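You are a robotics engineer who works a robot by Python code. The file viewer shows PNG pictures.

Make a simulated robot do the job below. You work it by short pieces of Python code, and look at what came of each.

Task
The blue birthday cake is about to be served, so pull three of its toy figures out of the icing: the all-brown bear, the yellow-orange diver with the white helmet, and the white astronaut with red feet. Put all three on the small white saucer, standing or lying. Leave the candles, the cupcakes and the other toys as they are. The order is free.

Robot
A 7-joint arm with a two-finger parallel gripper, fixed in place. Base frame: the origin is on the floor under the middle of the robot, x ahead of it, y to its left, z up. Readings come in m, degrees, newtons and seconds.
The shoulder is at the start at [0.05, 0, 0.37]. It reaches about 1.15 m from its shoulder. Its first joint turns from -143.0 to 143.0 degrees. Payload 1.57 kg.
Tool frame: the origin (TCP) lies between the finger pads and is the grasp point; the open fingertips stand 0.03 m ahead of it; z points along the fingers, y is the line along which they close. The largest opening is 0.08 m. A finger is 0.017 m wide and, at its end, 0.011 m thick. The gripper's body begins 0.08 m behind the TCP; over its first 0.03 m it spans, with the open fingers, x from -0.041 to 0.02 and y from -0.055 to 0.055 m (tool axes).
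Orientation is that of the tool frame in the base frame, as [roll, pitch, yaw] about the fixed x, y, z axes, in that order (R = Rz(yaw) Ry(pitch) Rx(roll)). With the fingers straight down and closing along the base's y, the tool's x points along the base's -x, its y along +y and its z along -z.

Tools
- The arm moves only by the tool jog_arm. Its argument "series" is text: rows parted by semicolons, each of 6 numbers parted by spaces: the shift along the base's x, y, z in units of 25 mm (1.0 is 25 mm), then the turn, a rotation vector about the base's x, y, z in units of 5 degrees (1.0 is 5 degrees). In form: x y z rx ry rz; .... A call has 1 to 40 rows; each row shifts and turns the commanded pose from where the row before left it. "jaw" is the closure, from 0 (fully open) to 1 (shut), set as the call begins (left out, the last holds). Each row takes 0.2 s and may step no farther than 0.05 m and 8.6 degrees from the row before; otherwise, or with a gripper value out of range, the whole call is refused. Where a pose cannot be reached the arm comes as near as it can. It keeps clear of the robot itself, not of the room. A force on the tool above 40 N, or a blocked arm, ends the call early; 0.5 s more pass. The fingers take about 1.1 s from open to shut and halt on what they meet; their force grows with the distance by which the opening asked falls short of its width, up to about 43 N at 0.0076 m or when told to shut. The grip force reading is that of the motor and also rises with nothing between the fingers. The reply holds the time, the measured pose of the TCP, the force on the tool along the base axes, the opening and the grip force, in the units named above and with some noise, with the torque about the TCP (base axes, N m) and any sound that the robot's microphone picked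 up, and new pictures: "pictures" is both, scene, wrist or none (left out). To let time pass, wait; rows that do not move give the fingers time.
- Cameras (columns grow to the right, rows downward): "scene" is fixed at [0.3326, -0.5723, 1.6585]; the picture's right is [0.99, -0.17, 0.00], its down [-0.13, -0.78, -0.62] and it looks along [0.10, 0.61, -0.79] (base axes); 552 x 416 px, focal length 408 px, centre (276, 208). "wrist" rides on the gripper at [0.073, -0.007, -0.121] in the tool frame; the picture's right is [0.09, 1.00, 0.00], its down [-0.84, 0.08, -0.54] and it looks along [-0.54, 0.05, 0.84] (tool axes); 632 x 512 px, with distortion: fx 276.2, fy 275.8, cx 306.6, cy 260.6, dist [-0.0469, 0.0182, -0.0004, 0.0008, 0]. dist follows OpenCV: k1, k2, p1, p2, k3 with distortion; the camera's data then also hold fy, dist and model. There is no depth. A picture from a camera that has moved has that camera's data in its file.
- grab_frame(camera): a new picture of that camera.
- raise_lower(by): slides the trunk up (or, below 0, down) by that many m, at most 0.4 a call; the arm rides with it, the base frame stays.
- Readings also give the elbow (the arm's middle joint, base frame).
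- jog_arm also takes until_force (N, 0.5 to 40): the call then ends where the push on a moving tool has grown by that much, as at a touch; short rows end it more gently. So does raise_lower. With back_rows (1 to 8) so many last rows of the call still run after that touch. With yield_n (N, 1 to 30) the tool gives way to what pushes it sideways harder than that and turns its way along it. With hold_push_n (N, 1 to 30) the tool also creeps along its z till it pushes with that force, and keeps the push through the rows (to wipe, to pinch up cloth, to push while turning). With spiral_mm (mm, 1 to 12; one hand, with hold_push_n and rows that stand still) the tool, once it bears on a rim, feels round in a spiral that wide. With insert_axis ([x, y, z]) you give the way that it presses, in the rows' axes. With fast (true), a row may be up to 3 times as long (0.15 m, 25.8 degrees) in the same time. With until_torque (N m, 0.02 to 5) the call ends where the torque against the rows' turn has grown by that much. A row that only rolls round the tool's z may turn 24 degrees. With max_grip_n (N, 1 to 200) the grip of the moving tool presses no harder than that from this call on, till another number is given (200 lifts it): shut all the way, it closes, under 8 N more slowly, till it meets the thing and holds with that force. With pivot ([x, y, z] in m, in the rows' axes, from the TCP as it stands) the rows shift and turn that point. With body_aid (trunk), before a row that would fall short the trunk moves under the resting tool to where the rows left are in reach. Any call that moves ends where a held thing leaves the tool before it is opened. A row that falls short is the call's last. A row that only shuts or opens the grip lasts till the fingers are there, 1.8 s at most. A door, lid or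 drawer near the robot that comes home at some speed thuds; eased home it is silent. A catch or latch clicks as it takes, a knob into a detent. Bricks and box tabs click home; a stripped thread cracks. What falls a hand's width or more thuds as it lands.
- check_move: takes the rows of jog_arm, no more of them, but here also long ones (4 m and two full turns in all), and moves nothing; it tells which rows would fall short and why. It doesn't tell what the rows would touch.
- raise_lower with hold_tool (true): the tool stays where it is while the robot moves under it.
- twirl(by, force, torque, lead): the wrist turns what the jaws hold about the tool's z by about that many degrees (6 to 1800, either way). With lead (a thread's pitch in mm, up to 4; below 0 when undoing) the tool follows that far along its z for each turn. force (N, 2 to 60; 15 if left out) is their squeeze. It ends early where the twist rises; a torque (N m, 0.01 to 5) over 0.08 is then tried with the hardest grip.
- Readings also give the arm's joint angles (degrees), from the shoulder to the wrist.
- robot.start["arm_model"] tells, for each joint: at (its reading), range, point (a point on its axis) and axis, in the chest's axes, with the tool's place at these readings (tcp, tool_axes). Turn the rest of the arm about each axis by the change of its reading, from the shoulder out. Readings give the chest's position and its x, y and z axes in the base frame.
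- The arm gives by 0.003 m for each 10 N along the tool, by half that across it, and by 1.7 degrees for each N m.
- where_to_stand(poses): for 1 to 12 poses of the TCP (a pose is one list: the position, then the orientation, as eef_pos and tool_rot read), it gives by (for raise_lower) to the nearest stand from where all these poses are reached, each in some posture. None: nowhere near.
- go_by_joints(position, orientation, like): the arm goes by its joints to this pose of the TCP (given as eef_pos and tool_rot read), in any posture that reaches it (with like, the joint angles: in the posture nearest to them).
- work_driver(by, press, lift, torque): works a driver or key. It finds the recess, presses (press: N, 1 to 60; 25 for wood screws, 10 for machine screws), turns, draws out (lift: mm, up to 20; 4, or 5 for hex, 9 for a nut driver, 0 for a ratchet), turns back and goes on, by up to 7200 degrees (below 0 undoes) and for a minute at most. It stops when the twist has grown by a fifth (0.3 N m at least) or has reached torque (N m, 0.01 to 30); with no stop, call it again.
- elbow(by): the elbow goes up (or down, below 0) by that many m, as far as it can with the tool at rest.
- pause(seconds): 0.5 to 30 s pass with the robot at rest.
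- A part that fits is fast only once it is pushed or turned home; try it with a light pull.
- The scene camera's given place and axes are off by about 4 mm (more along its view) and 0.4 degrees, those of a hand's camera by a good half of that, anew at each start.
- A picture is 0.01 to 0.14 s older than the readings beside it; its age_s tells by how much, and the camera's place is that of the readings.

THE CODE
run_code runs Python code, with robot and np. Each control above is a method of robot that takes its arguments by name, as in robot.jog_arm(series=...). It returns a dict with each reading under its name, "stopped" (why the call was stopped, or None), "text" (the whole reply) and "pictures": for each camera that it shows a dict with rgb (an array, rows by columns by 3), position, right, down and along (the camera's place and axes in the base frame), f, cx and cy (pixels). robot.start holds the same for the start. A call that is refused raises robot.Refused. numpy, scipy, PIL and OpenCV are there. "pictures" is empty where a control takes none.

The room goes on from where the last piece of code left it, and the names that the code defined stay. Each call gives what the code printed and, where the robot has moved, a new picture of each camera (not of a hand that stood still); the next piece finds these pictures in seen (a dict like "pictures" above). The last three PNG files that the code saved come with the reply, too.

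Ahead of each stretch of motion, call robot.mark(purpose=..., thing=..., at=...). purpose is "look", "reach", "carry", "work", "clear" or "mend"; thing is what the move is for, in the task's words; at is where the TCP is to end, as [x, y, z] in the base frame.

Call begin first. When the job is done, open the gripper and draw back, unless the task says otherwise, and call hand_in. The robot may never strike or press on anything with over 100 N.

Request:
begin()

```text
The code runs in /workdir/runs/start0.
t: 0.0
eef_pos: [0.2561, 0.28, 0.7376]
tool_rot: [-179.9, 0.0, 179.9]
force: [0.5, -0.1, -0.3]
moment: [0.02, 0.0, -0.03]
width: 0.0801
gripper_force: 0.0
joint angles: [-39.7, -1.1, -6.7, 18.0, 14.4, 36.9, 44.1]
elbow: [0.0854, 0.1107, 0.9831]
trunk travel left (down, up): [-0.09, 0.12]
chest position: [-0.0006, 0.0007, 0.4549]
chest axes: [[1.0, 0.0, 0.0001], [0.0, 1.0, -0.002], [-0.0001, 0.002, 1.0]]
at 0 s; pictures: scene, wrist
```

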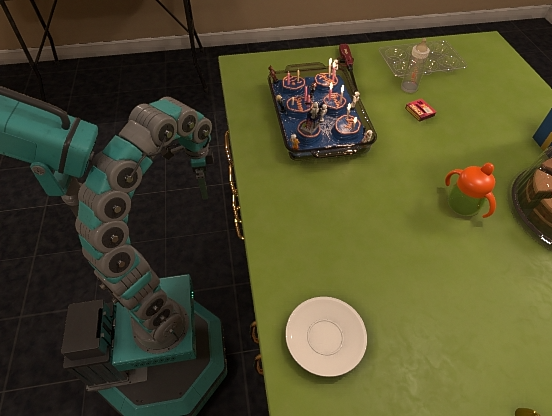

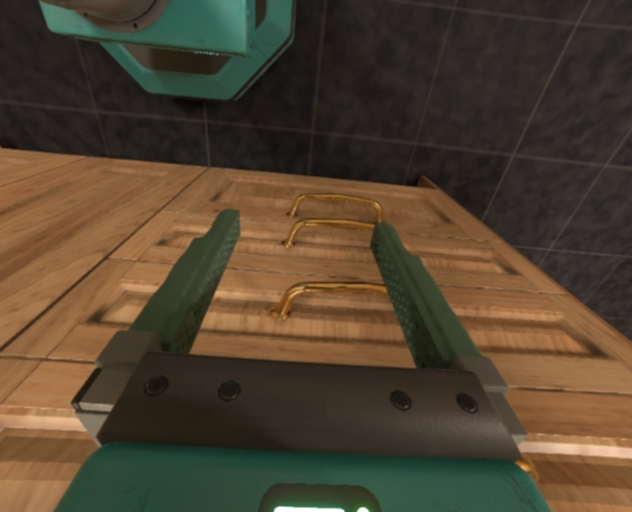

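```python
from PIL import Image
import cv2
s=robot.start
print({k:v for k,v in s.items() if k not in('pictures',)})
for k,v in s['pictures'].items(): print(k,{a:b for a,b in v.items() if a!='rgb'})
im=s['pictures']['scene']['rgb']
Image.fromarray(im[40:170,250:400]).resize((1200,1040),Image.BICUBIC).save('a.png')
Image.fromarray(im).resize((1104,832),Image.BICUBIC).save('b.png')
```

```text
{'stopped': None, 'text': 't: 0.0\neef_pos: [0.2561, 0.28, 0.7376]\ntool_rot: [-179.9, 0.0, 179.9]\nforce: [0.5, -0.1, -0.3]\nmoment: [0.02, 0.0, -0.03]\nwidth: 0.0801\ngripper_force: 0.0\njoint angles: [-39.7, -1.1, -6.7, 18.0, 14.4, 36.9, 44.1]\nelbow: [0.0854, 0.1107, 0.9831]\ntrunk travel left (down, up): [-0.09, 0.12]\nchest position: [-0.0006, 0.0007, 0.4549]\nchest axes: [[1.0, 0.0, 0.0001], [0.0, 1.0, -0.002], [-0.0001, 0.002, 1.0]]', 't': 0.0, 'eef_pos': [0.2561, 0.28, 0.7376], 'tool_rot': [-179.9, 0.0, 179.9], 'force': [0.5, -0.1, -0.3], 'moment': [0.02, 0.0, -0.03], 'width': 0.0801, 'gripper_force': 0.0, 'joint angles': [-39.7, -1.1, -6.7, 18.0, 14.4, 36.9, 44.1], 'elbow': [0.0854, 0.1107, 0.9831], 'trunk travel left (down, up)': [-0.09, 0.12], 'chest position': [-0.0006, 0.0007, 0.4549], 'chest axes': [[1.0, 0.0, 0.0001], [0.0, 1.0, -0.002], [-0.0001, 0.002, 1.0]], 'arm_model': {'at': [-39.73, -1.07, -6.74, 18.02, 14.43, 36.86, 44.13], 'range': [[-141.0, 141.0], [-24.0, 37.0], [-36.0, 36.0], [-17.0, 37.0], [-164.0, 164.0], [-39.0, 39.0], [-172.0, 172.0]], 'point': [[0.05, -0.0007, -0.0847], [0.047, -0.0037, 0.1441], [0.0354, -0.0027, 0.2874], [0.0839, 0.1101, 0.5283], [0.1322, 0.1569, 0.5537], [0.2552, 0.2764, 0.4985], [0.2552, 0.2766, 0.4385]], 'axis': [[-0.0001, 0.002, -1.0], [-1.9174, 2.3073, 0.0048], [1.5358, 1.276, 0.1142], [-2.4461, 3.0269, -0.9245], [0.672, 0.6509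, 0.3532], [-2.089, 2.1532, 0.0062], [0.0, 0.0029, -1.0]], 'slides': [False, False, False, False, False, False, False], 'tcp': [0.2552, 0.277, 0.2835], 'tool_axes': [[-1.0, 0.0, 0.0], [0.0, 1.0, 0.0029], [0.0, 0.0029, -1.0]]}}
scene {'position': array([ 0.3326, -0.5723,  1.6585]), 'right': array([ 0.9862, -0.1653,  0.    ]), 'down': array([-0.1299, -0.7751, -0.6184]), 'along': array([ 0.1022,  0.6099, -0.7859]), 'f': 407.6, 'cx': 276.0, 'cy': 208.0, 'age_s': 0.047}
wrist {'position': array([0.1817, 0.2719, 0.8594]), 'right': array([-0.0909,  0.9958, -0.0016]), 'down': array([0.8371, 0.0773, 0.5416]), 'along': array([ 0.5395,  0.0479, -0.8406]), 'f': 276.2, 'cx': 306.6, 'cy': 260.6, 'fy': 275.8, 'dist': array([-0.0469,  0.0182, -0.0004,  0.0008,  0.    ]), 'model': 'radial', 'age_s': 0.026}
at 0 s; pictures: a.png, b.png
```

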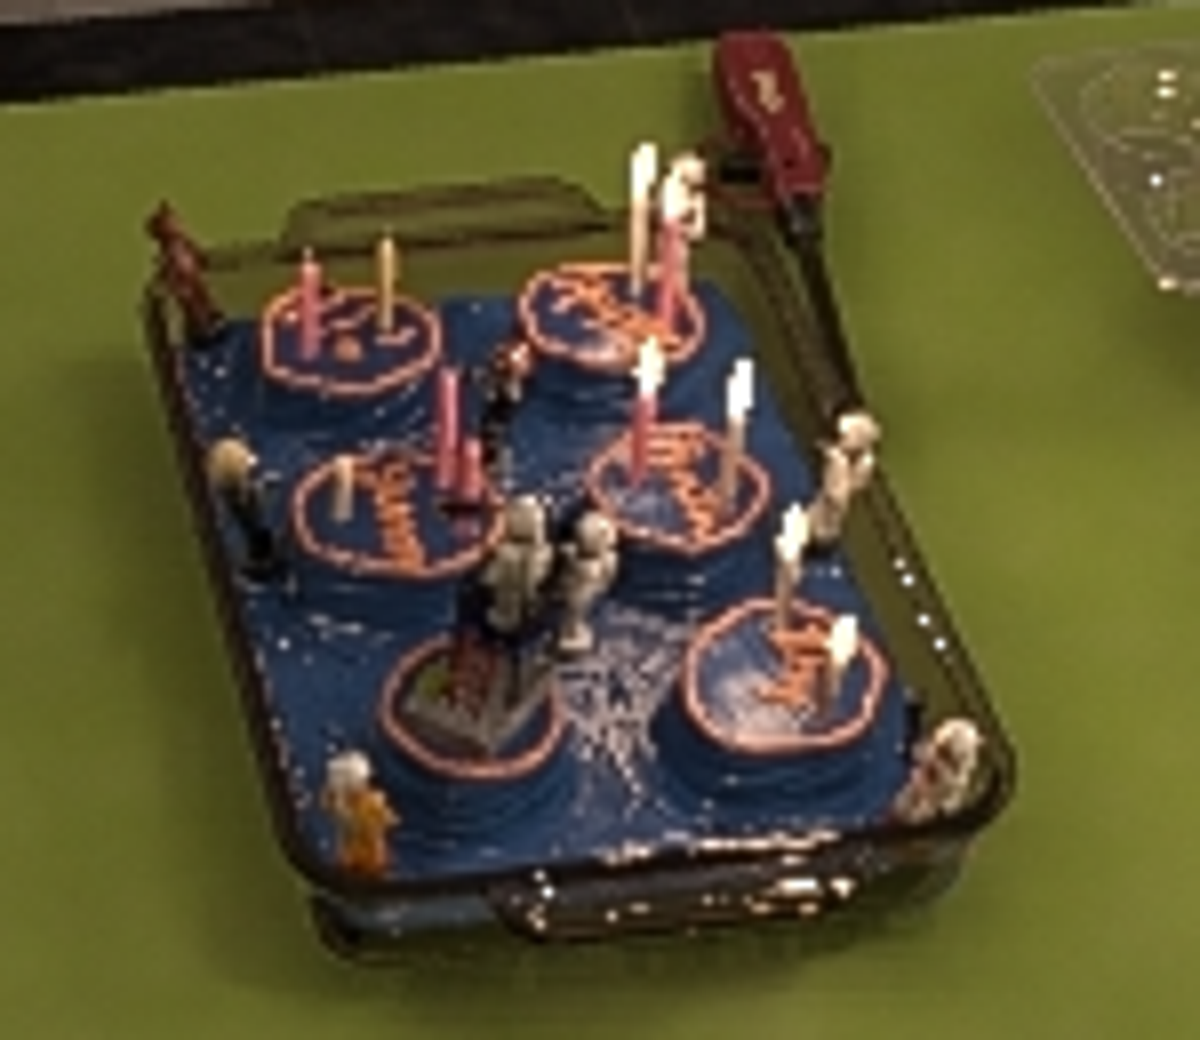

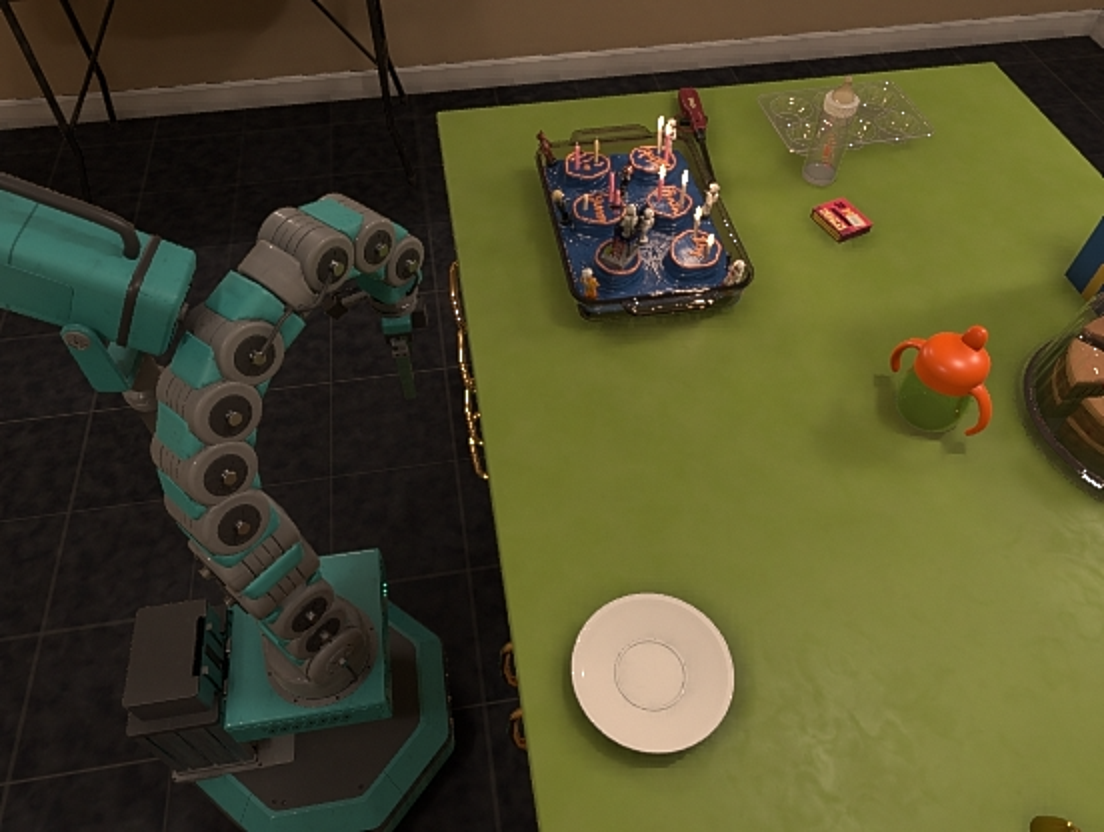

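```python
from scipy.spatial.transform import Rotation as Rot
def ray(c,u,v):
    if 'dist' in c:
        K=np.array([[c['f'],0,c['cx']],[0,c['fy'],c['cy']],[0,0,1]])
        x,y=cv2.undistortPoints(np.array([[[u,v]]],float),K,np.array(c['dist']))[0,0]
    else:
        x,y=(u-c['cx'])/c['f'],(v-c['cy'])/c['f']
    d=np.array(c['along'])+x*np.array(c['right'])+y*np.array(c['down'])
    return np.array(c['position']),d/np.linalg.norm(d)
def onz(c,u,v,z):
    p,d=ray(c,u,v); return p+d*(z-p[2])/d[2]
def onx(c,u,v,x):
    p,d=ray(c,u,v); return p+d*(x-p[0])/d[0]
def proj(c,P):
    q=np.array(P,float)-c['position']
    q=np.stack([q@c['right'],q@c['down'],q@c['along']],-1).reshape(-1,3)
    if 'dist' in c:
        K=np.array([[c['f'],0,c['cx']],[0,c['fy'],c['cy']],[0,0,1]])
        return cv2.projectPoints(q,np.zeros(3),np.zeros(3),K,np.array(c['dist']))[0].squeeze()
    return (q[:,:2]/q[:,2:]*c['f']+[c['cx'],c['cy']]).squeeze()
def tri(obs):
    A=np.zeros((3,3));b=np.zeros(3);R=[]
    for c,u,v in obs:
        p,d=ray(c,u,v);M=np.eye(3)-np.outer(d,d);A+=M;b+=M@p;R.append((M,p))
    X=np.linalg.solve(A,b)
    return X,[round(float(np.linalg.norm(M@(X-p))),4) for M,p in R]
np.set_printoptions(precision=4,suppress=True)
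S0=s['pictures']['scene'];W0=s['pictures']['wrist']
for z in(.7,.75,.8,.85,.9):
    print(z,[onz(S0,u,v,z) for u,v in[(219,56),(269,415),(497,31),(326,336),(286,336),(367,336)]])
print('floor line',onz(W0,210,167,0),onz(W0,420,186,0))
fr=[robot.grab_frame(camera='scene') for i in range(12)]
print(fr[0].keys())
av=np.mean([f['pictures']['scene']['rgb'].astype(float) for f in fr],0)
Sav=av
Image.fromarray(np.clip((av[50:165,260:385]/255)**0.75*255,0,255).astype(np.uint8)).resize((1250,1150),Image.LANCZOS).save('a.png')
Image.fromarray(W0['rgb']).resize((1264,1024),Image.BICUBIC).save('b.png')
```

```text
0.7 [array([0.3546, 1.0193, 0.7   ]), array([ 0.3494, -0.3814,  0.7   ]), array([1.6171, 1.0152, 0.7   ]), array([ 0.511 , -0.2337,  0.7   ]), array([ 0.4163, -0.2178,  0.7   ]), array([ 0.608, -0.25 ,  0.7  ])]
0.75 [array([0.3534, 0.9363, 0.75  ]), array([ 0.3485, -0.3913,  0.75  ]), array([1.5501, 0.9324, 0.75  ]), array([ 0.5017, -0.2514,  0.75  ]), array([ 0.4119, -0.2363,  0.75  ]), array([ 0.5936, -0.2668,  0.75  ])]
0.8 [array([0.3523, 0.8532, 0.8   ]), array([ 0.3477, -0.4013,  0.8   ]), array([1.4831, 0.8496, 0.8   ]), array([ 0.4924, -0.269 ,  0.8   ]), array([ 0.4076, -0.2548,  0.8   ]), array([ 0.5792, -0.2836,  0.8   ])]
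0.85 [array([0.3511, 0.7702, 0.85  ]), array([ 0.3468, -0.4113,  0.85  ]), array([1.4161, 0.7668, 0.85  ]), array([ 0.4831, -0.2867,  0.85  ]), array([ 0.4032, -0.2733,  0.85  ]), array([ 0.5649, -0.3004,  0.85  ])]
0.9 [array([0.35  , 0.6872, 0.9   ]), array([ 0.3459, -0.4212,  0.9   ]), array([1.3491, 0.6839, 0.9   ]), array([ 0.4737, -0.3044,  0.9   ]), array([ 0.3988, -0.2918,  0.9   ]), array([ 0.5505, -0.3172,  0.9   ])]
floor line [ 0.4201 -0.0053  0.    ] [0.4192 0.6537 0.    ]
dict_keys(['stopped', 'text', 'taken', 'pictures'])
at 0 s; pictures: a.png, b.png
```

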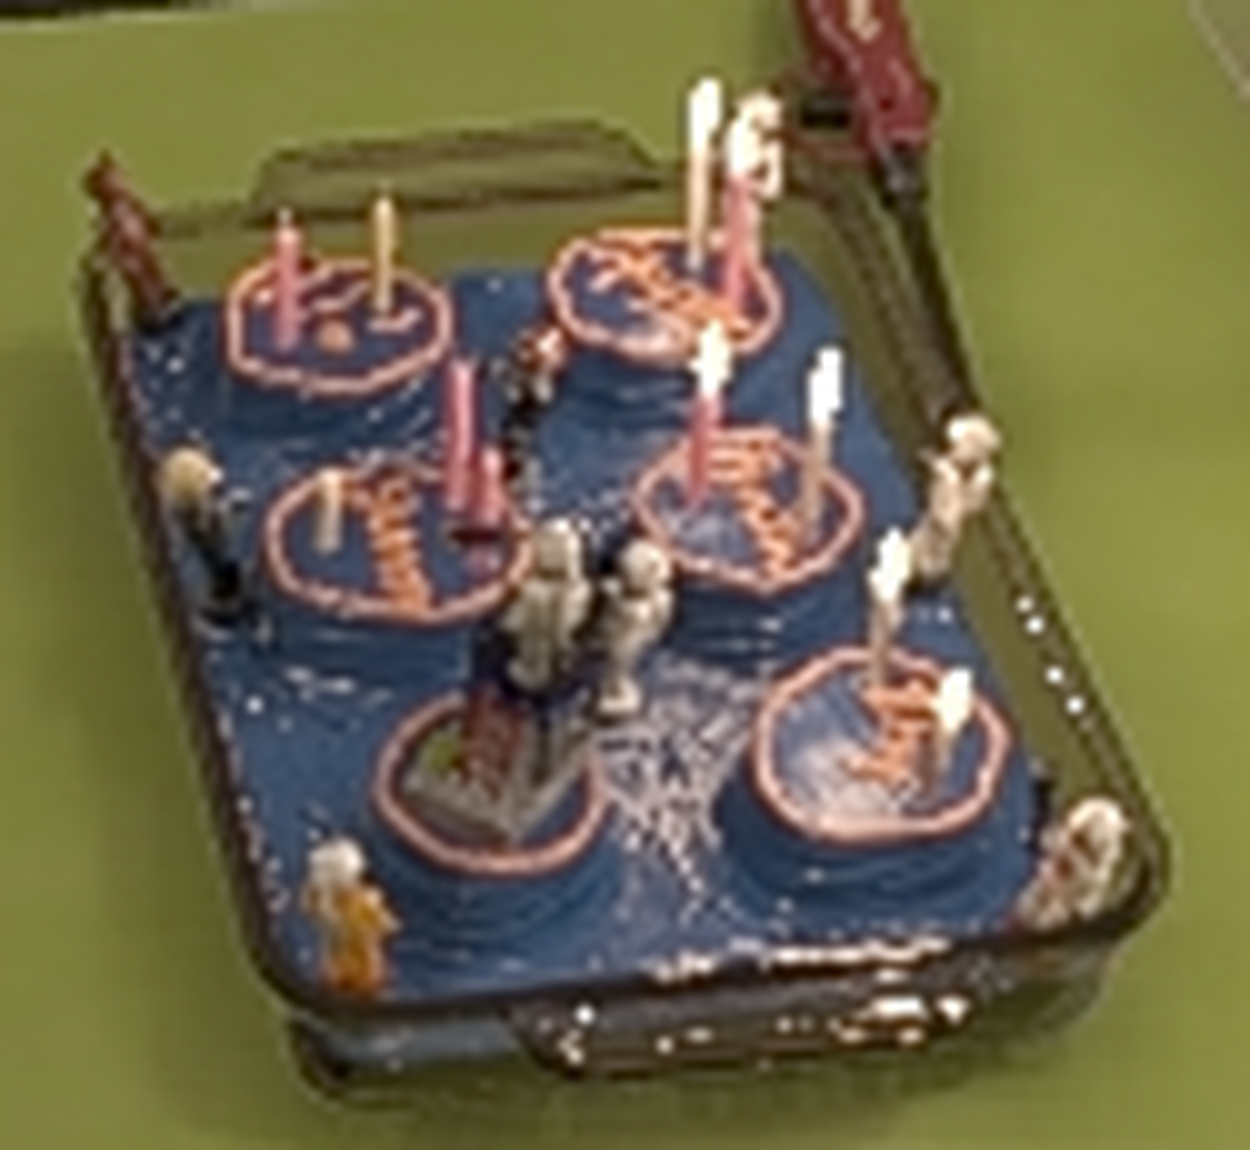

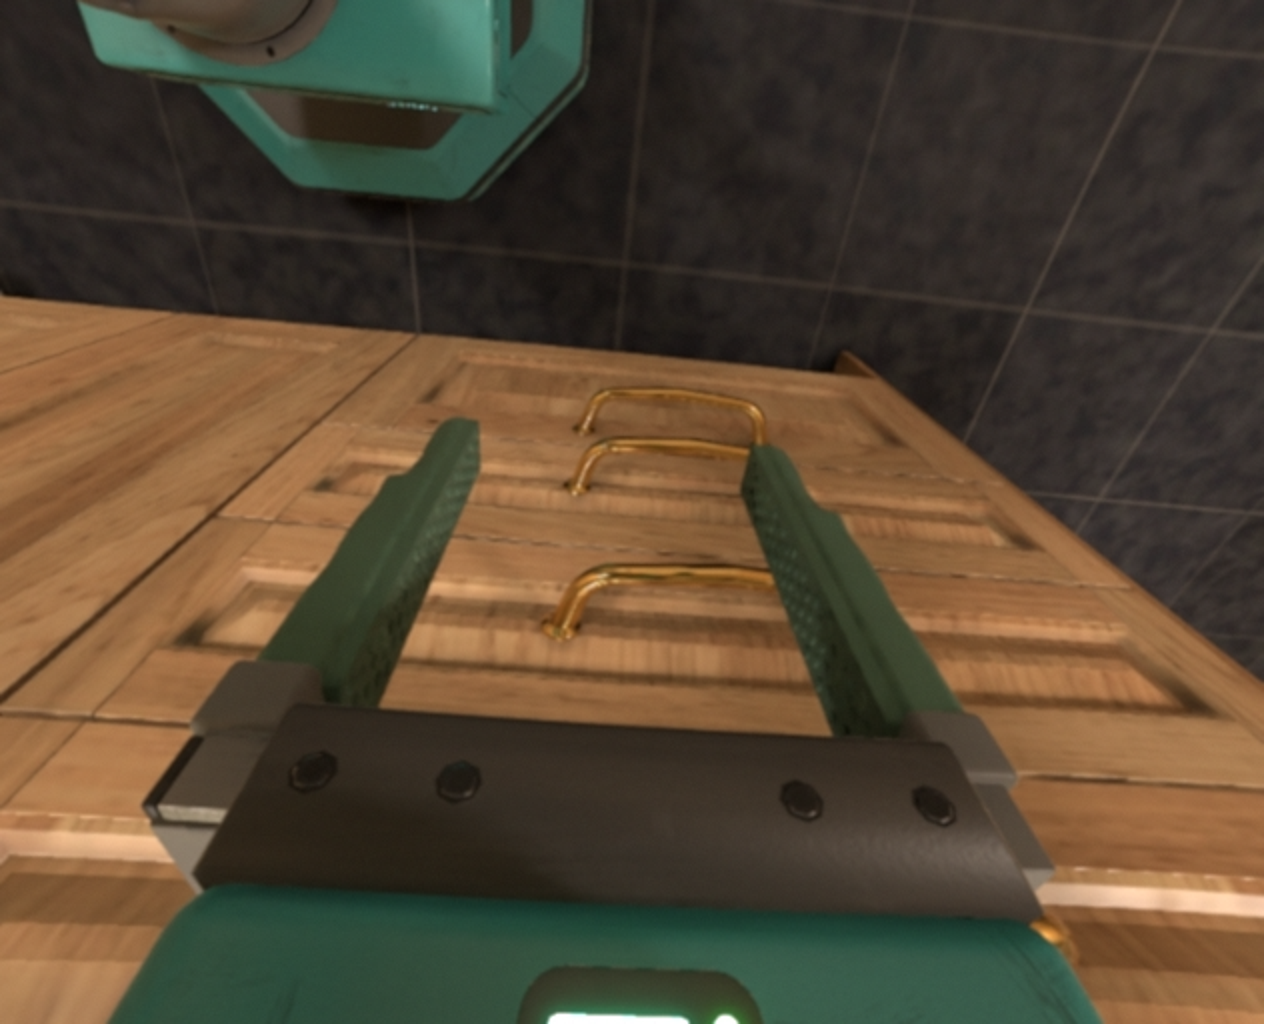

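```python
def sp(x,y): return 260+x/10-0.5,50+y/10-0.5
pts={'bear_foot':(160,310),'bear_head':(102,175),'diver_foot':(358,990),'diver_head':(337,865),'astro_foot':(1040,925),'astro_head':(1097,822)}
for k,(x,y) in pts.items():
    print(k,[onz(S0,*sp(x,y),z) for z in((0.93,0.95) if 'foot' in k else (0.98,1.0))])
for P in [[.48,.2,.98],[.65,.17,.98],[.47,.48,.98],[.475,-.3,.95],[.48,.2,1.1],[.65,.17,1.1],[.47,.48,1.1],[.475,-.3,1.1],[.3,.28,1.1]]:
    print(P,robot.where_to_stand(poses=[P+[180,0,180]])['text'])
```

```text
bear_foot [array([0.5067, 0.476 , 0.93  ]), array([0.502 , 0.4472, 0.95  ])]
bear_head [array([0.4891, 0.4723, 0.98  ]), array([0.4844, 0.4415, 1.    ])]
diver_foot [array([0.5084, 0.1767, 0.93  ]), array([0.5036, 0.1562, 0.95  ])]
diver_head [array([0.4998, 0.1695, 0.98  ]), array([0.4949, 0.1477, 1.    ])]
astro_foot [array([0.6884, 0.1712, 0.93  ]), array([0.6786, 0.1508, 0.95  ])]
astro_head [array([0.689 , 0.1538, 0.98  ]), array([0.6785, 0.1324, 1.    ])]
[0.48, 0.2, 0.98] by: None
[0.65, 0.17, 0.98] by: None
[0.47, 0.48, 0.98] by: None
[0.475, -0.3, 0.95] by: None
[0.48, 0.2, 1.1] by: None
[0.65, 0.17, 1.1] by: None
[0.47, 0.48, 1.1] by: None
[0.475, -0.3, 1.1] by: None
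[0.3, 0.28, 1.1] by: None
at 0 s; pictures: scene, wrist
```

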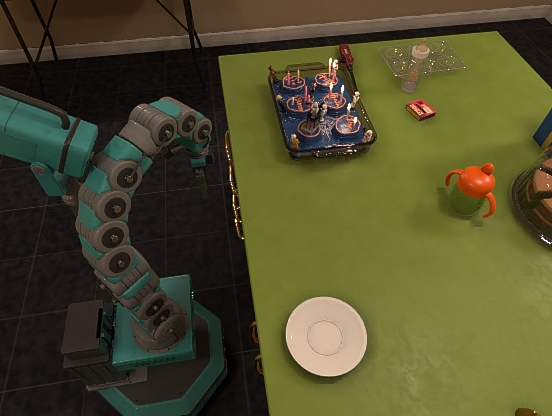

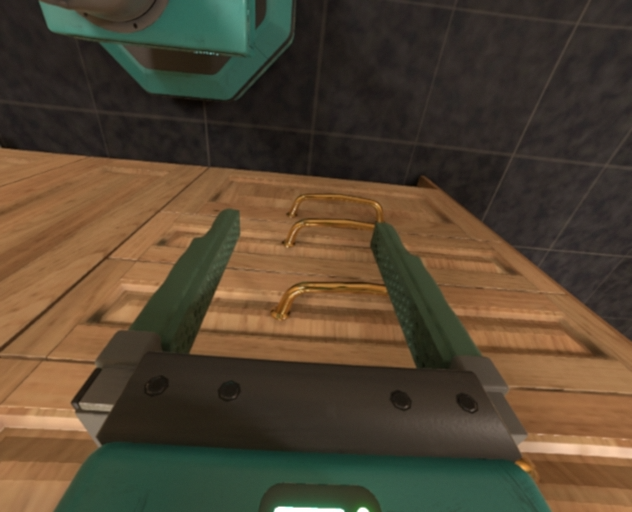

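```python
import time
def Rt(az,tilt,roll=0):
    # fingers point along azimuth az, tilt from straight down; roll about tool z (0: camera under/robot side)
    return Rot.from_euler('z',az,degrees=True)*Rot.from_euler('y',180-tilt,degrees=True)*Rot.from_euler('z',roll,degrees=True)
def eul(R): return [float(a) for a in R.as_euler('xyz',degrees=True)]
def wts(*PR):
    return robot.where_to_stand(poses=[[float(a) for a in P]+eul(R) for P,R in PR])['by']
print(onz(W0,422,176,0))
t0=time.time()
for nm,P in [('diver',[.5,.16,.985]),('astro',[.68,.14,.985]),('bear',[.49,.45,.985]),('saucer',[.47,-.31,.96])]:
    az=np.degrees(np.arctan2(P[1],P[0]-.05))
    for dz in(0,.08):
        print(nm,dz,[(t,wts((np.add(P,[0,0,dz]),Rt(az,t)))) for t in(0,10,20,30,40,50,60,75)],time.time()-t0)
```

```text
[0.3875 0.6502 0.    ]
diver 0 [(0, None), (10, None), (20, None), (30, 0.1), (40, 0.1), (50, 0.1), (60, 0.1), (75, 0.0)] 0.9103899002075195
diver 0.08 [(0, None), (10, None), (20, None), (30, None), (40, 0.1), (50, 0.1), (60, 0.1), (75, 0.1)] 1.8782362937927246
astro 0 [(0, None), (10, None), (20, None), (30, None), (40, 0.1), (50, 0.1), (60, 0.1), (75, 0.1)] 2.789623498916626
astro 0.08 [(0, None), (10, None), (20, None), (30, None), (40, None), (50, None), (60, 0.1), (75, 0.1)] 3.697540760040283
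bear 0 [(0, None), (10, None), (20, None), (30, None), (40, 0.1), (50, 0.1), (60, 0.1), (75, 0.1)] 4.616143226623535
bear 0.08 [(0, None), (10, None), (20, None), (30, None), (40, None), (50, 0.1), (60, 0.1), (75, 0.1)] 5.60736608505249
saucer 0 [(0, None), (10, None), (20, None), (30, 0.1), (40, 0.1), (50, 0.1), (60, 0.1), (75, 0.0)] 6.535187721252441
saucer 0.08 [(0, None), (10, None), (20, None), (30, None), (40, 0.1), (50, 0.1), (60, 0.1), (75, 0.1)] 7.447322368621826
at 0 s; pictures: scene, wrist
```

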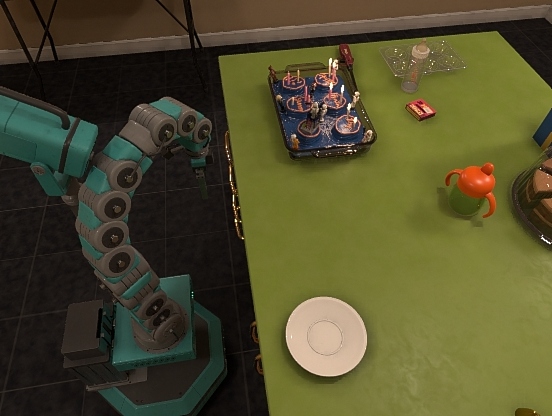

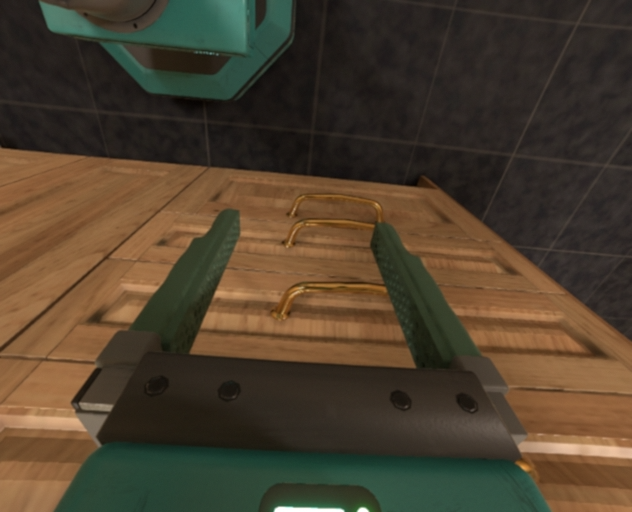

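```python
Image.fromarray(np.clip((Sav[90:210,130:250]/255)**0.5*255,0,255).astype(np.uint8)).resize((1080,1080),Image.LANCZOS).save('a.png')
am=s['arm_model'];q0=np.array(am['at']);rng=np.array(am['range']);AP=np.array(am['point']);AX=np.array(am['axis'])
def fk(q,chest=np.array([0,0,0.4549]),full=False):
    R=np.eye(3);t=np.zeros(3);pts=[]
    for i in range(7):
        pts.append(R@AP[i]+t+chest)
        Ri=Rot.from_rotvec(AX[i]*np.radians(q[i]-q0[i])).as_matrix()
        t=t+R@(AP[i]-Ri@AP[i]);R=R@Ri
    p=R@np.array(am['tcp'])+t+chest;Rm=R@np.array(am['tool_axes']).T
    return (p,Rm,np.array(pts)) if full else (p,Rm)
from scipy.optimize import least_squares
def ik(P,R,qs,ch=0.5749,w=1e-3):
    qs=np.clip(np.array(qs,float),rng[:,0]+.01,rng[:,1]-.01)
    def f(q):
        p,Rm=fk(q,np.array([0,0,ch]))
        return np.r_[(p-P)*10,(Rot.from_matrix(Rm)*R.inv()).as_rotvec()*2,w*np.radians(q-qs)]
    r=least_squares(f,qs,bounds=(rng[:,0],rng[:,1]),max_nfev=100)
    return r.x.round(1),round(float(np.linalg.norm(r.fun[:6])/10),4)
print(fk(np.zeros(7),full=True))
print(proj(S0,W0['position']),proj(S0,s['eef_pos']))
for nm,P in [('diver',[.5,.16,.985]),('astro',[.68,.14,.985]),('bear',[.49,.45,.985]),('saucer',[.47,-.31,.96])]:
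    az=np.degrees(np.arctan2(P[1],P[0]-.05))
    for t in (40,50,60):
        print(nm,round(az),t,ik(np.array(P),Rt(az,t),[-az,0,0,15,0,25,0]),[ (r,wts((P,Rt(az,t,r)))) for r in (160,170,180,190)])
```

```text
(array([0.2812, 0.0056, 1.4111]), array([[ 1.    ,  0.    , -0.0001],
       [-0.    ,  1.    , -0.002 ],
       [ 0.0001,  0.002 ,  1.    ]]), array([[ 0.05  , -0.0007,  0.3702],
       [ 0.0461, -0.0012,  0.599 ],
       [ 0.046 ,  0.0069,  0.7425],
       [ 0.169 ,  0.0065,  0.9833],
       [ 0.169 ,  0.0063,  1.0552],
       [ 0.2813,  0.006 ,  1.1961],
       [ 0.2812,  0.0059,  1.2561]]))
[171.7513 157.18  ] [204.645 181.218]
diver 20 40 (array([-19.2,  -0.8,   0.4,  13.7,  -0.4,  29.3,  -0.8]), 0.0) [(160, 0.1), (170, 0.1), (180, 0.1), (190, 0.1)]
diver 20 50 (array([-19.2,  -2.2,   0.5,  16.8,  -0.5,  23.2,  -0.8]), 0.0) [(160, 0.1), (170, 0.1), (180, 0.1), (190, 0.1)]
diver 20 60 (array([-19.2,  -3.2,   0.6,  19.5,  -0.6,  17.2,  -0.8]), 0.0) [(160, 0.1), (170, 0.1), (180, 0.1), (190, 0.1)]
astro 13 40 (array([-9.2, 10.7, -1. , -2.5,  3. , 38.1,  0.7]), 0.0165) [(160, 0.1), (170, 0.1), (180, 0.1), (190, 0.1)]
astro 13 50 (array([-12. ,   7.9,   0.2,   3.4,   0.3,  30.9,  -0.7]), 0.0) [(160, 0.1), (170, 0.1), (180, 0.1), (190, 0.1)]
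astro 13 60 (array([-12.3,   5.4,   0.4,   9.1,  -0. ,  22.4,  -0.9]), 0.0) [(160, 0.1), (170, 0.1), (180, 0.1), (190, 0.1)]
bear 46 40 (array([-42.2,  10.4,  -1. ,  -2.5,   3.1,  39. ,   0.6]), 0.0085) [(160, 0.1), (170, 0.1), (180, 0.1), (190, 0.1)]
bear 46 50 (array([-45.2,   6.5,   0.3,   5.7,   0.1,  29.3,  -0.8]), 0.0) [(160, 0.1), (170, 0.1), (180, 0.1), (190, 0.1)]
bear 46 60 (array([-45.4,   4.5,   0.4,  10.5,  -0.1,  21.5,  -1. ]), 0.0) [(160, 0.1), (170, 0.1), (180, 0.1), (190, 0.1)]
saucer -36 40 (array([36.8,  1.3,  0.4, 12.8, -0.3, 28.4, -0.8]), 0.0) [(160, 0.1), (170, 0.1), (180, 0.1), (190, 0.1)]
saucer -36 50 (array([36.8, -0.2,  0.5, 16. , -0.5, 22.1, -0.8]), 0.0) [(160, 0.1), (170, 0.1), (180, 0.1), (190, 0.1)]
saucer -36 60 (array([36.7, -1. ,  0.6, 18.8, -0.6, 15.9, -0.9]), 0.0) [(160, 0.1), (170, 0.1), (180, 0.1), (190, 0.1)]
at 0 s; pictures: scene, wrist, a.png
```

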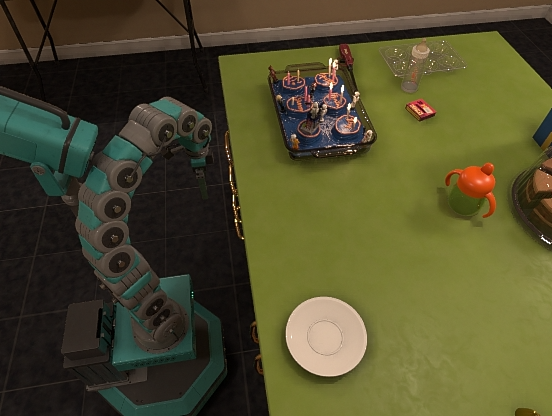

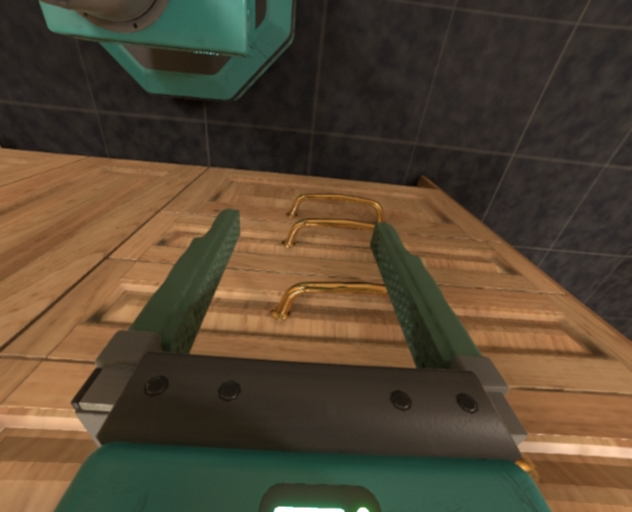

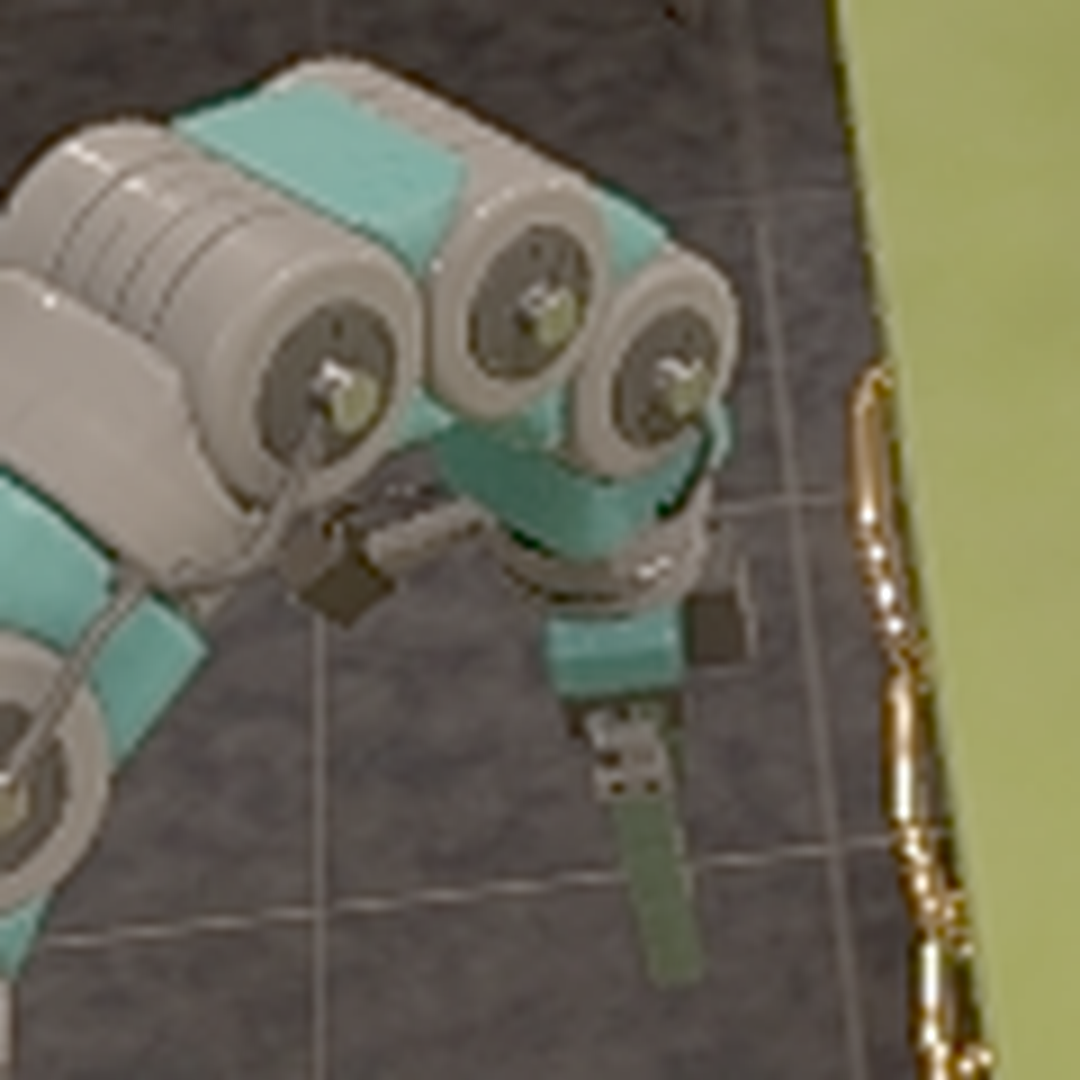

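```python
from scipy.interpolate import PchipInterpolator, CubicSpline
from scipy.spatial.transform import Slerp
def RR(r): return Rot.from_euler('xyz',r['tool_rot'],degrees=True)
def plan(wps,start=None,v=0.035,w=6.5,ease=True,minrows=3):
    P0,R0=start if start else cmd
    Ps=np.array([P0]+[np.array(p,float) for p,_ in wps]);Rs=Rot.concatenate([R0]+[r for _,r in wps])
    seg=[max(np.linalg.norm(Ps[i+1]-Ps[i])/v,np.degrees((Rs[i+1]*Rs[i].inv()).magnitude())/w,1e-3) for i in range(len(Ps)-1)]
    T=np.r_[0,np.cumsum(seg)]
    f=PchipInterpolator(T,Ps);sl=Slerp(T,Rs)
    n=max(minrows,int(np.ceil(T[-1]))+(2 if ease else 0))
    wt=np.ones(n)
    if ease:
        for i,k in enumerate((0.33,0.7)):
            wt[i]=min(wt[i],k);wt[-1-i]=min(wt[-1-i],k)
    tt=np.clip(np.r_[0,np.cumsum(wt)]/wt.sum()*T[-1],0,T[-1])
    pp=f(tt);rr=sl(tt)
    rows=[np.r_[(pp[i+1]-pp[i])/0.025,np.degrees((rr[i+1]*rr[i].inv()).as_rotvec())/5] for i in range(n)]
    return '; '.join(' '.join('%.4f'%a for a in r) for r in rows),pp,rr
def show(r): print({k:r[k] for k in r if k not in('text','pictures','chest axes')})
def go(wps,v=0.035,w=6.5,ease=True,minrows=3,**kw):
    global cmd,last
    ser,pp,rr=plan(wps,v=v,w=w,ease=ease,minrows=minrows)
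    last=robot.jog_arm(series=ser,**kw)
    cmd=(pp[-1],rr[-1]) if not last['stopped'] else (np.array(last['eef_pos']),RR(last))
    print(last['text']);print('cmd',cmd[0],'rot err',np.degrees((RR(last)*cmd[1].inv()).as_rotvec()))
    return last
def chk(wps,**kw):
    ser,pp,rr=plan(wps,**kw);print(len(pp)-1,'rows',robot.check_move(series=ser)['text']);return pp,rr
def grab(cam='wrist',n=6):
    fr=[robot.grab_frame(camera=cam)['pictures'][cam] for i in range(n)]
    c=dict(fr[-1]);c['rgb']=np.mean([f['rgb'].astype(float) for f in fr],0)
    for k in('position','right','down','along'): c[k]=np.mean([f[k] for f in fr],0)
    return c
robot.mark(purpose='reach',thing='all-brown bear',at=[0.49,0.45,0.99])
last=robot.raise_lower(by=0.12);print(last['text'])
cmd=(np.array(last['eef_pos']),RR(last))
wp=[([0.29,0.30,0.99],Rt(15,28)),([0.41,0.39,1.05],Rt(30,50))]
pp,rr=chk(wp);print(pp)
```

```text
t: 2.0
eef_pos: [0.2547, 0.2791, 0.8576]
tool_rot: [-179.9, 0.0, 179.9]
force: [0.1, -0.3, -0.1]
moment: [0.0, 0.0, 0.01]
width: 0.0801
gripper_force: 0.1
joint angles: [-39.8, -1.1, -6.8, 18.0, 14.4, 36.9, 44.1]
elbow: [0.0822, 0.112, 1.1029]
trunk travel left (down, up): [-0.21, 0.0]
chest position: [-0.0007, 0.0006, 0.5753]
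chest axes: [[1.0, 0.0, 0.0001], [0.0, 1.0, -0.002], [-0.0001, 0.002, 1.0]]
12 rows every row is in reach
[[0.2547 0.2791 0.8576]
 [0.2549 0.2792 0.8682]
 [0.2566 0.2802 0.89  ]
 [0.2615 0.283  0.9191]
 [0.269  0.2873 0.9454]
 [0.2781 0.2928 0.9684]
 [0.2885 0.2991 0.9876]
 [0.3019 0.3081 1.0038]
 [0.322  0.3228 1.0187]
 [0.3474 0.342  1.0317]
 [0.3768 0.3645 1.0422]
 [0.3991 0.3817 1.0479]
 [0.41   0.39   1.05  ]]
at 2 s; pictures: scene, wrist
```

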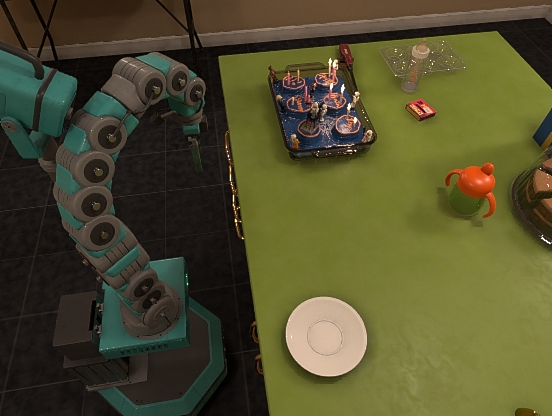

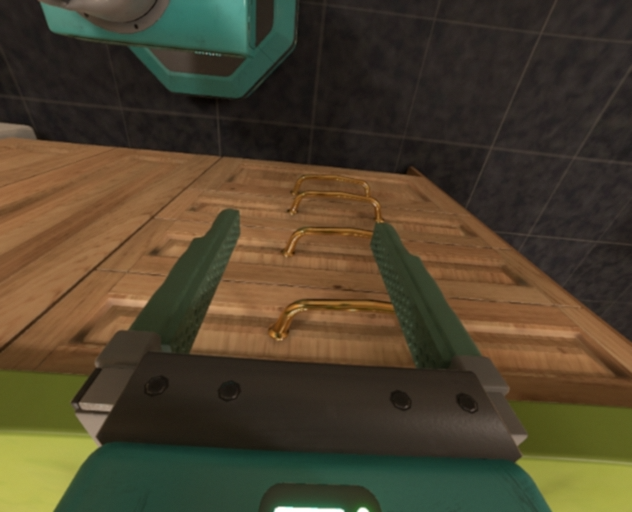

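```python
W=grab()
e=[onx(W,u,v,0.348) for u,v in[(5,431),(80,434),(540,458),(628,462)]];print(e)
if max(p[2] for p in e)<0.94:
    go(wp)
    W1=grab();S1=grab('scene')
    def save(c,name,box=None,k=2,g=0.8,flip=False):
        a=np.clip((np.asarray(c['rgb'],float)/255)**g*255,0,255).astype(np.uint8)
        if box: a=a[box[1]:box[3],box[0]:box[2]]
        if flip: a=a[::-1,::-1]
        Image.fromarray(np.ascontiguousarray(a)).resize((a.shape[1]*k,a.shape[0]*k),Image.LANCZOS).save(name)
    save(W1,'a.png',flip=True)
```

```text
[array([0.348 , 0.1274, 0.9073]), array([0.348 , 0.1656, 0.9072]), array([0.348 , 0.4239, 0.9081]), array([0.348 , 0.4772, 0.9072])]
t: 6.5
eef_pos: [0.41, 0.39, 1.0491]
tool_rot: [-179.6, 49.9, -149.7]
force: [0.1, 0.2, -0.2]
moment: [-0.04, -0.03, -0.01]
width: 0.0801
gripper_force: 0.0
joint angles: [-76.0, 1.0, 5.5, 12.6, -41.5, 27.7, 29.8]
elbow: [0.1321, 0.098, 1.1162]
joints allow a turn about the tool's z of: [150.0, -210.0]
trunk travel left (down, up): [-0.21, 0.0]
chest position: [-0.0005, 0.0007, 0.5751]
chest axes: [[1.0, 0.0, -0.0002], [0.0, 1.0, -0.002], [0.0002, 0.002, 1.0]]
cmd [0.41 0.39 1.05] rot err [-0.2728 -0.0428 -0.0062]
at 7 s; pictures: scene, wrist, a.png
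```

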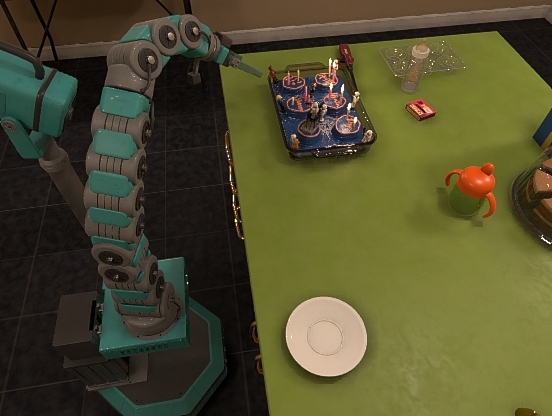

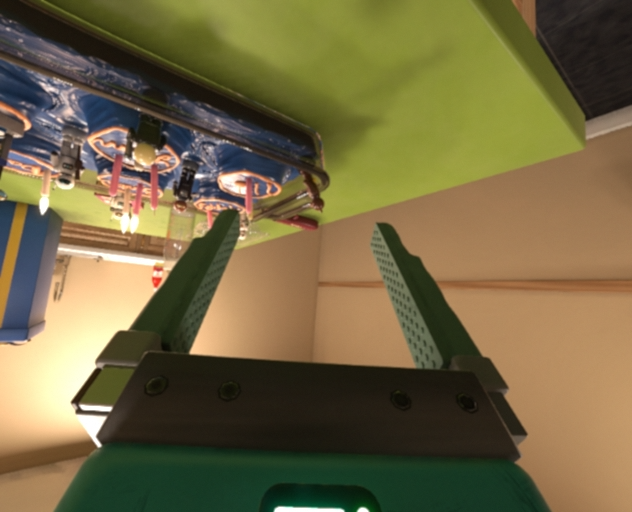

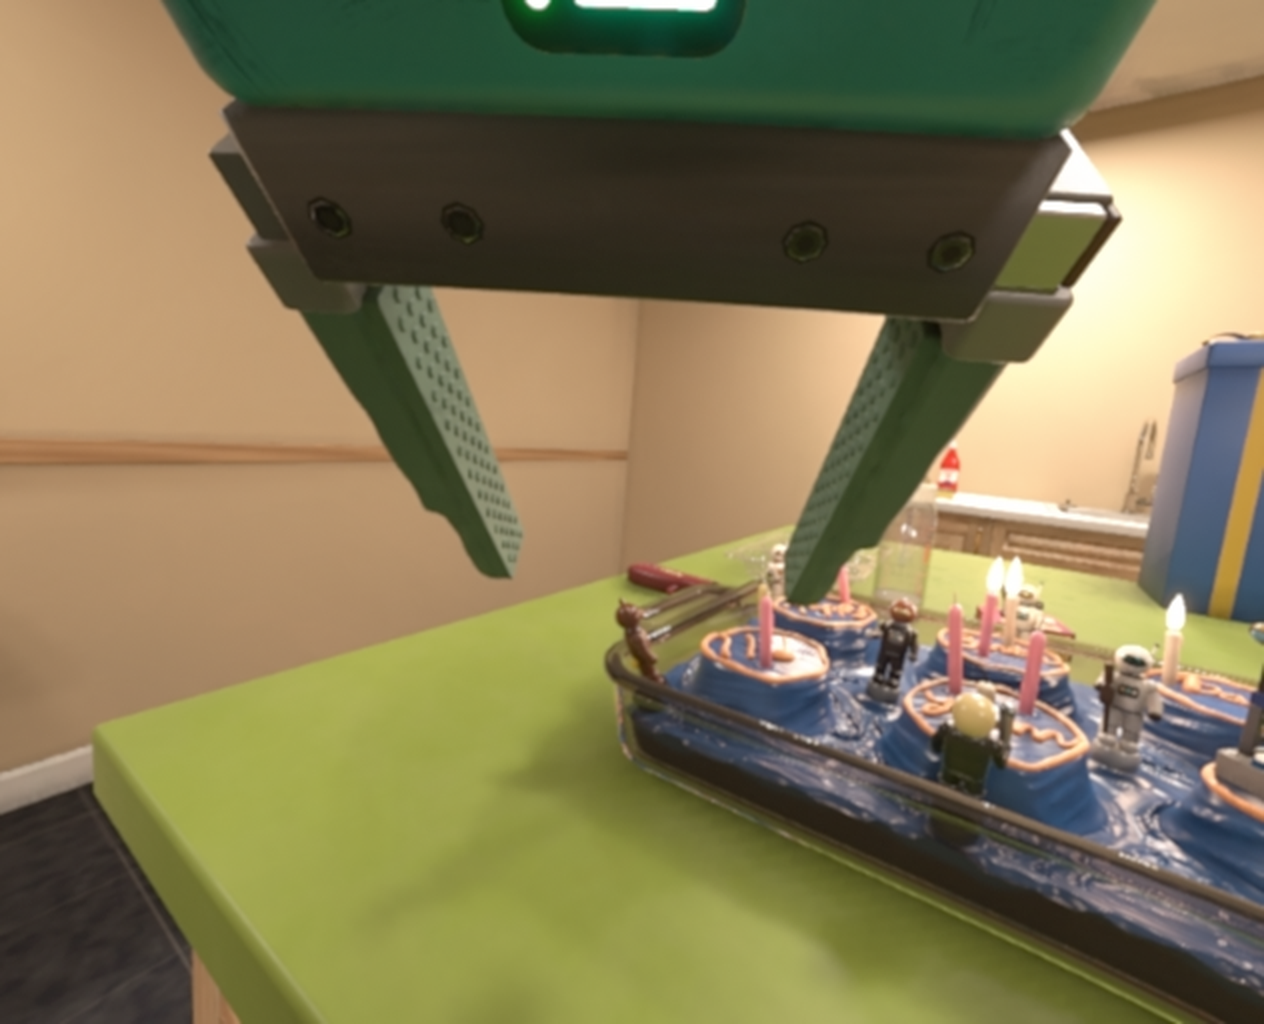

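```python
def crop(c,name,cx,cy,h=40,k=12,flip=None,g=0.7,marks=None):
    flip=('dist' in c) if flip is None else flip
    a=np.clip((np.asarray(c['rgb'],float)/255)**g*255,0,255).astype(np.uint8)
    cx,cy=int(round(cx)),int(round(cy));sg=-1 if flip else 1
    N=2*h*k
    M=np.array([[sg/k,0,cx-sg*h],[0,sg/k,cy-sg*h]],float)
    o=cv2.warpAffine(a,M,(N,N),flags=cv2.INTER_CUBIC|cv2.WARP_INVERSE_MAP)
    for t in range(-h,h+1):
        if (cx+t)%10==0:
            X=int((sg*t+h)*k);cv2.line(o,(X,0),(X,14),(255,255,255),1);cv2.putText(o,str(cx+t),(X-14,28),0,0.45,(255,255,255),1)
            for t2 in range(-h,h+1):
                if (cy+t2)%10==0: cv2.circle(o,(X,int((sg*t2+h)*k)),1,(0,255,255),-1)
        if (cy+t)%10==0:
            Y=int((sg*t+h)*k);cv2.line(o,(0,Y),(14,Y),(255,255,255),1);cv2.putText(o,str(cy+t),(16,Y+4),0,0.45,(255,255,255),1)
    if marks is not None:
        for u,v in np.atleast_2d(proj(c,np.array(marks))):
            cv2.circle(o,(int((sg*(u-cx)+h)*k),int((sg*(v-cy)+h)*k)),3,(0,255,0),-1)
    Image.fromarray(o).save(name)
    return lambda X,Y:(c,cx+sg*(X/k-h),cy+sg*(Y/k-h))
w1=crop(W1,'a.png',305,188,40,12)
Sa=dict(S0);Sa['rgb']=Sav
s1=crop(Sa,'b.png',278,76,20,24)
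```

```text
at 7 s; pictures: a.png, b.png
```

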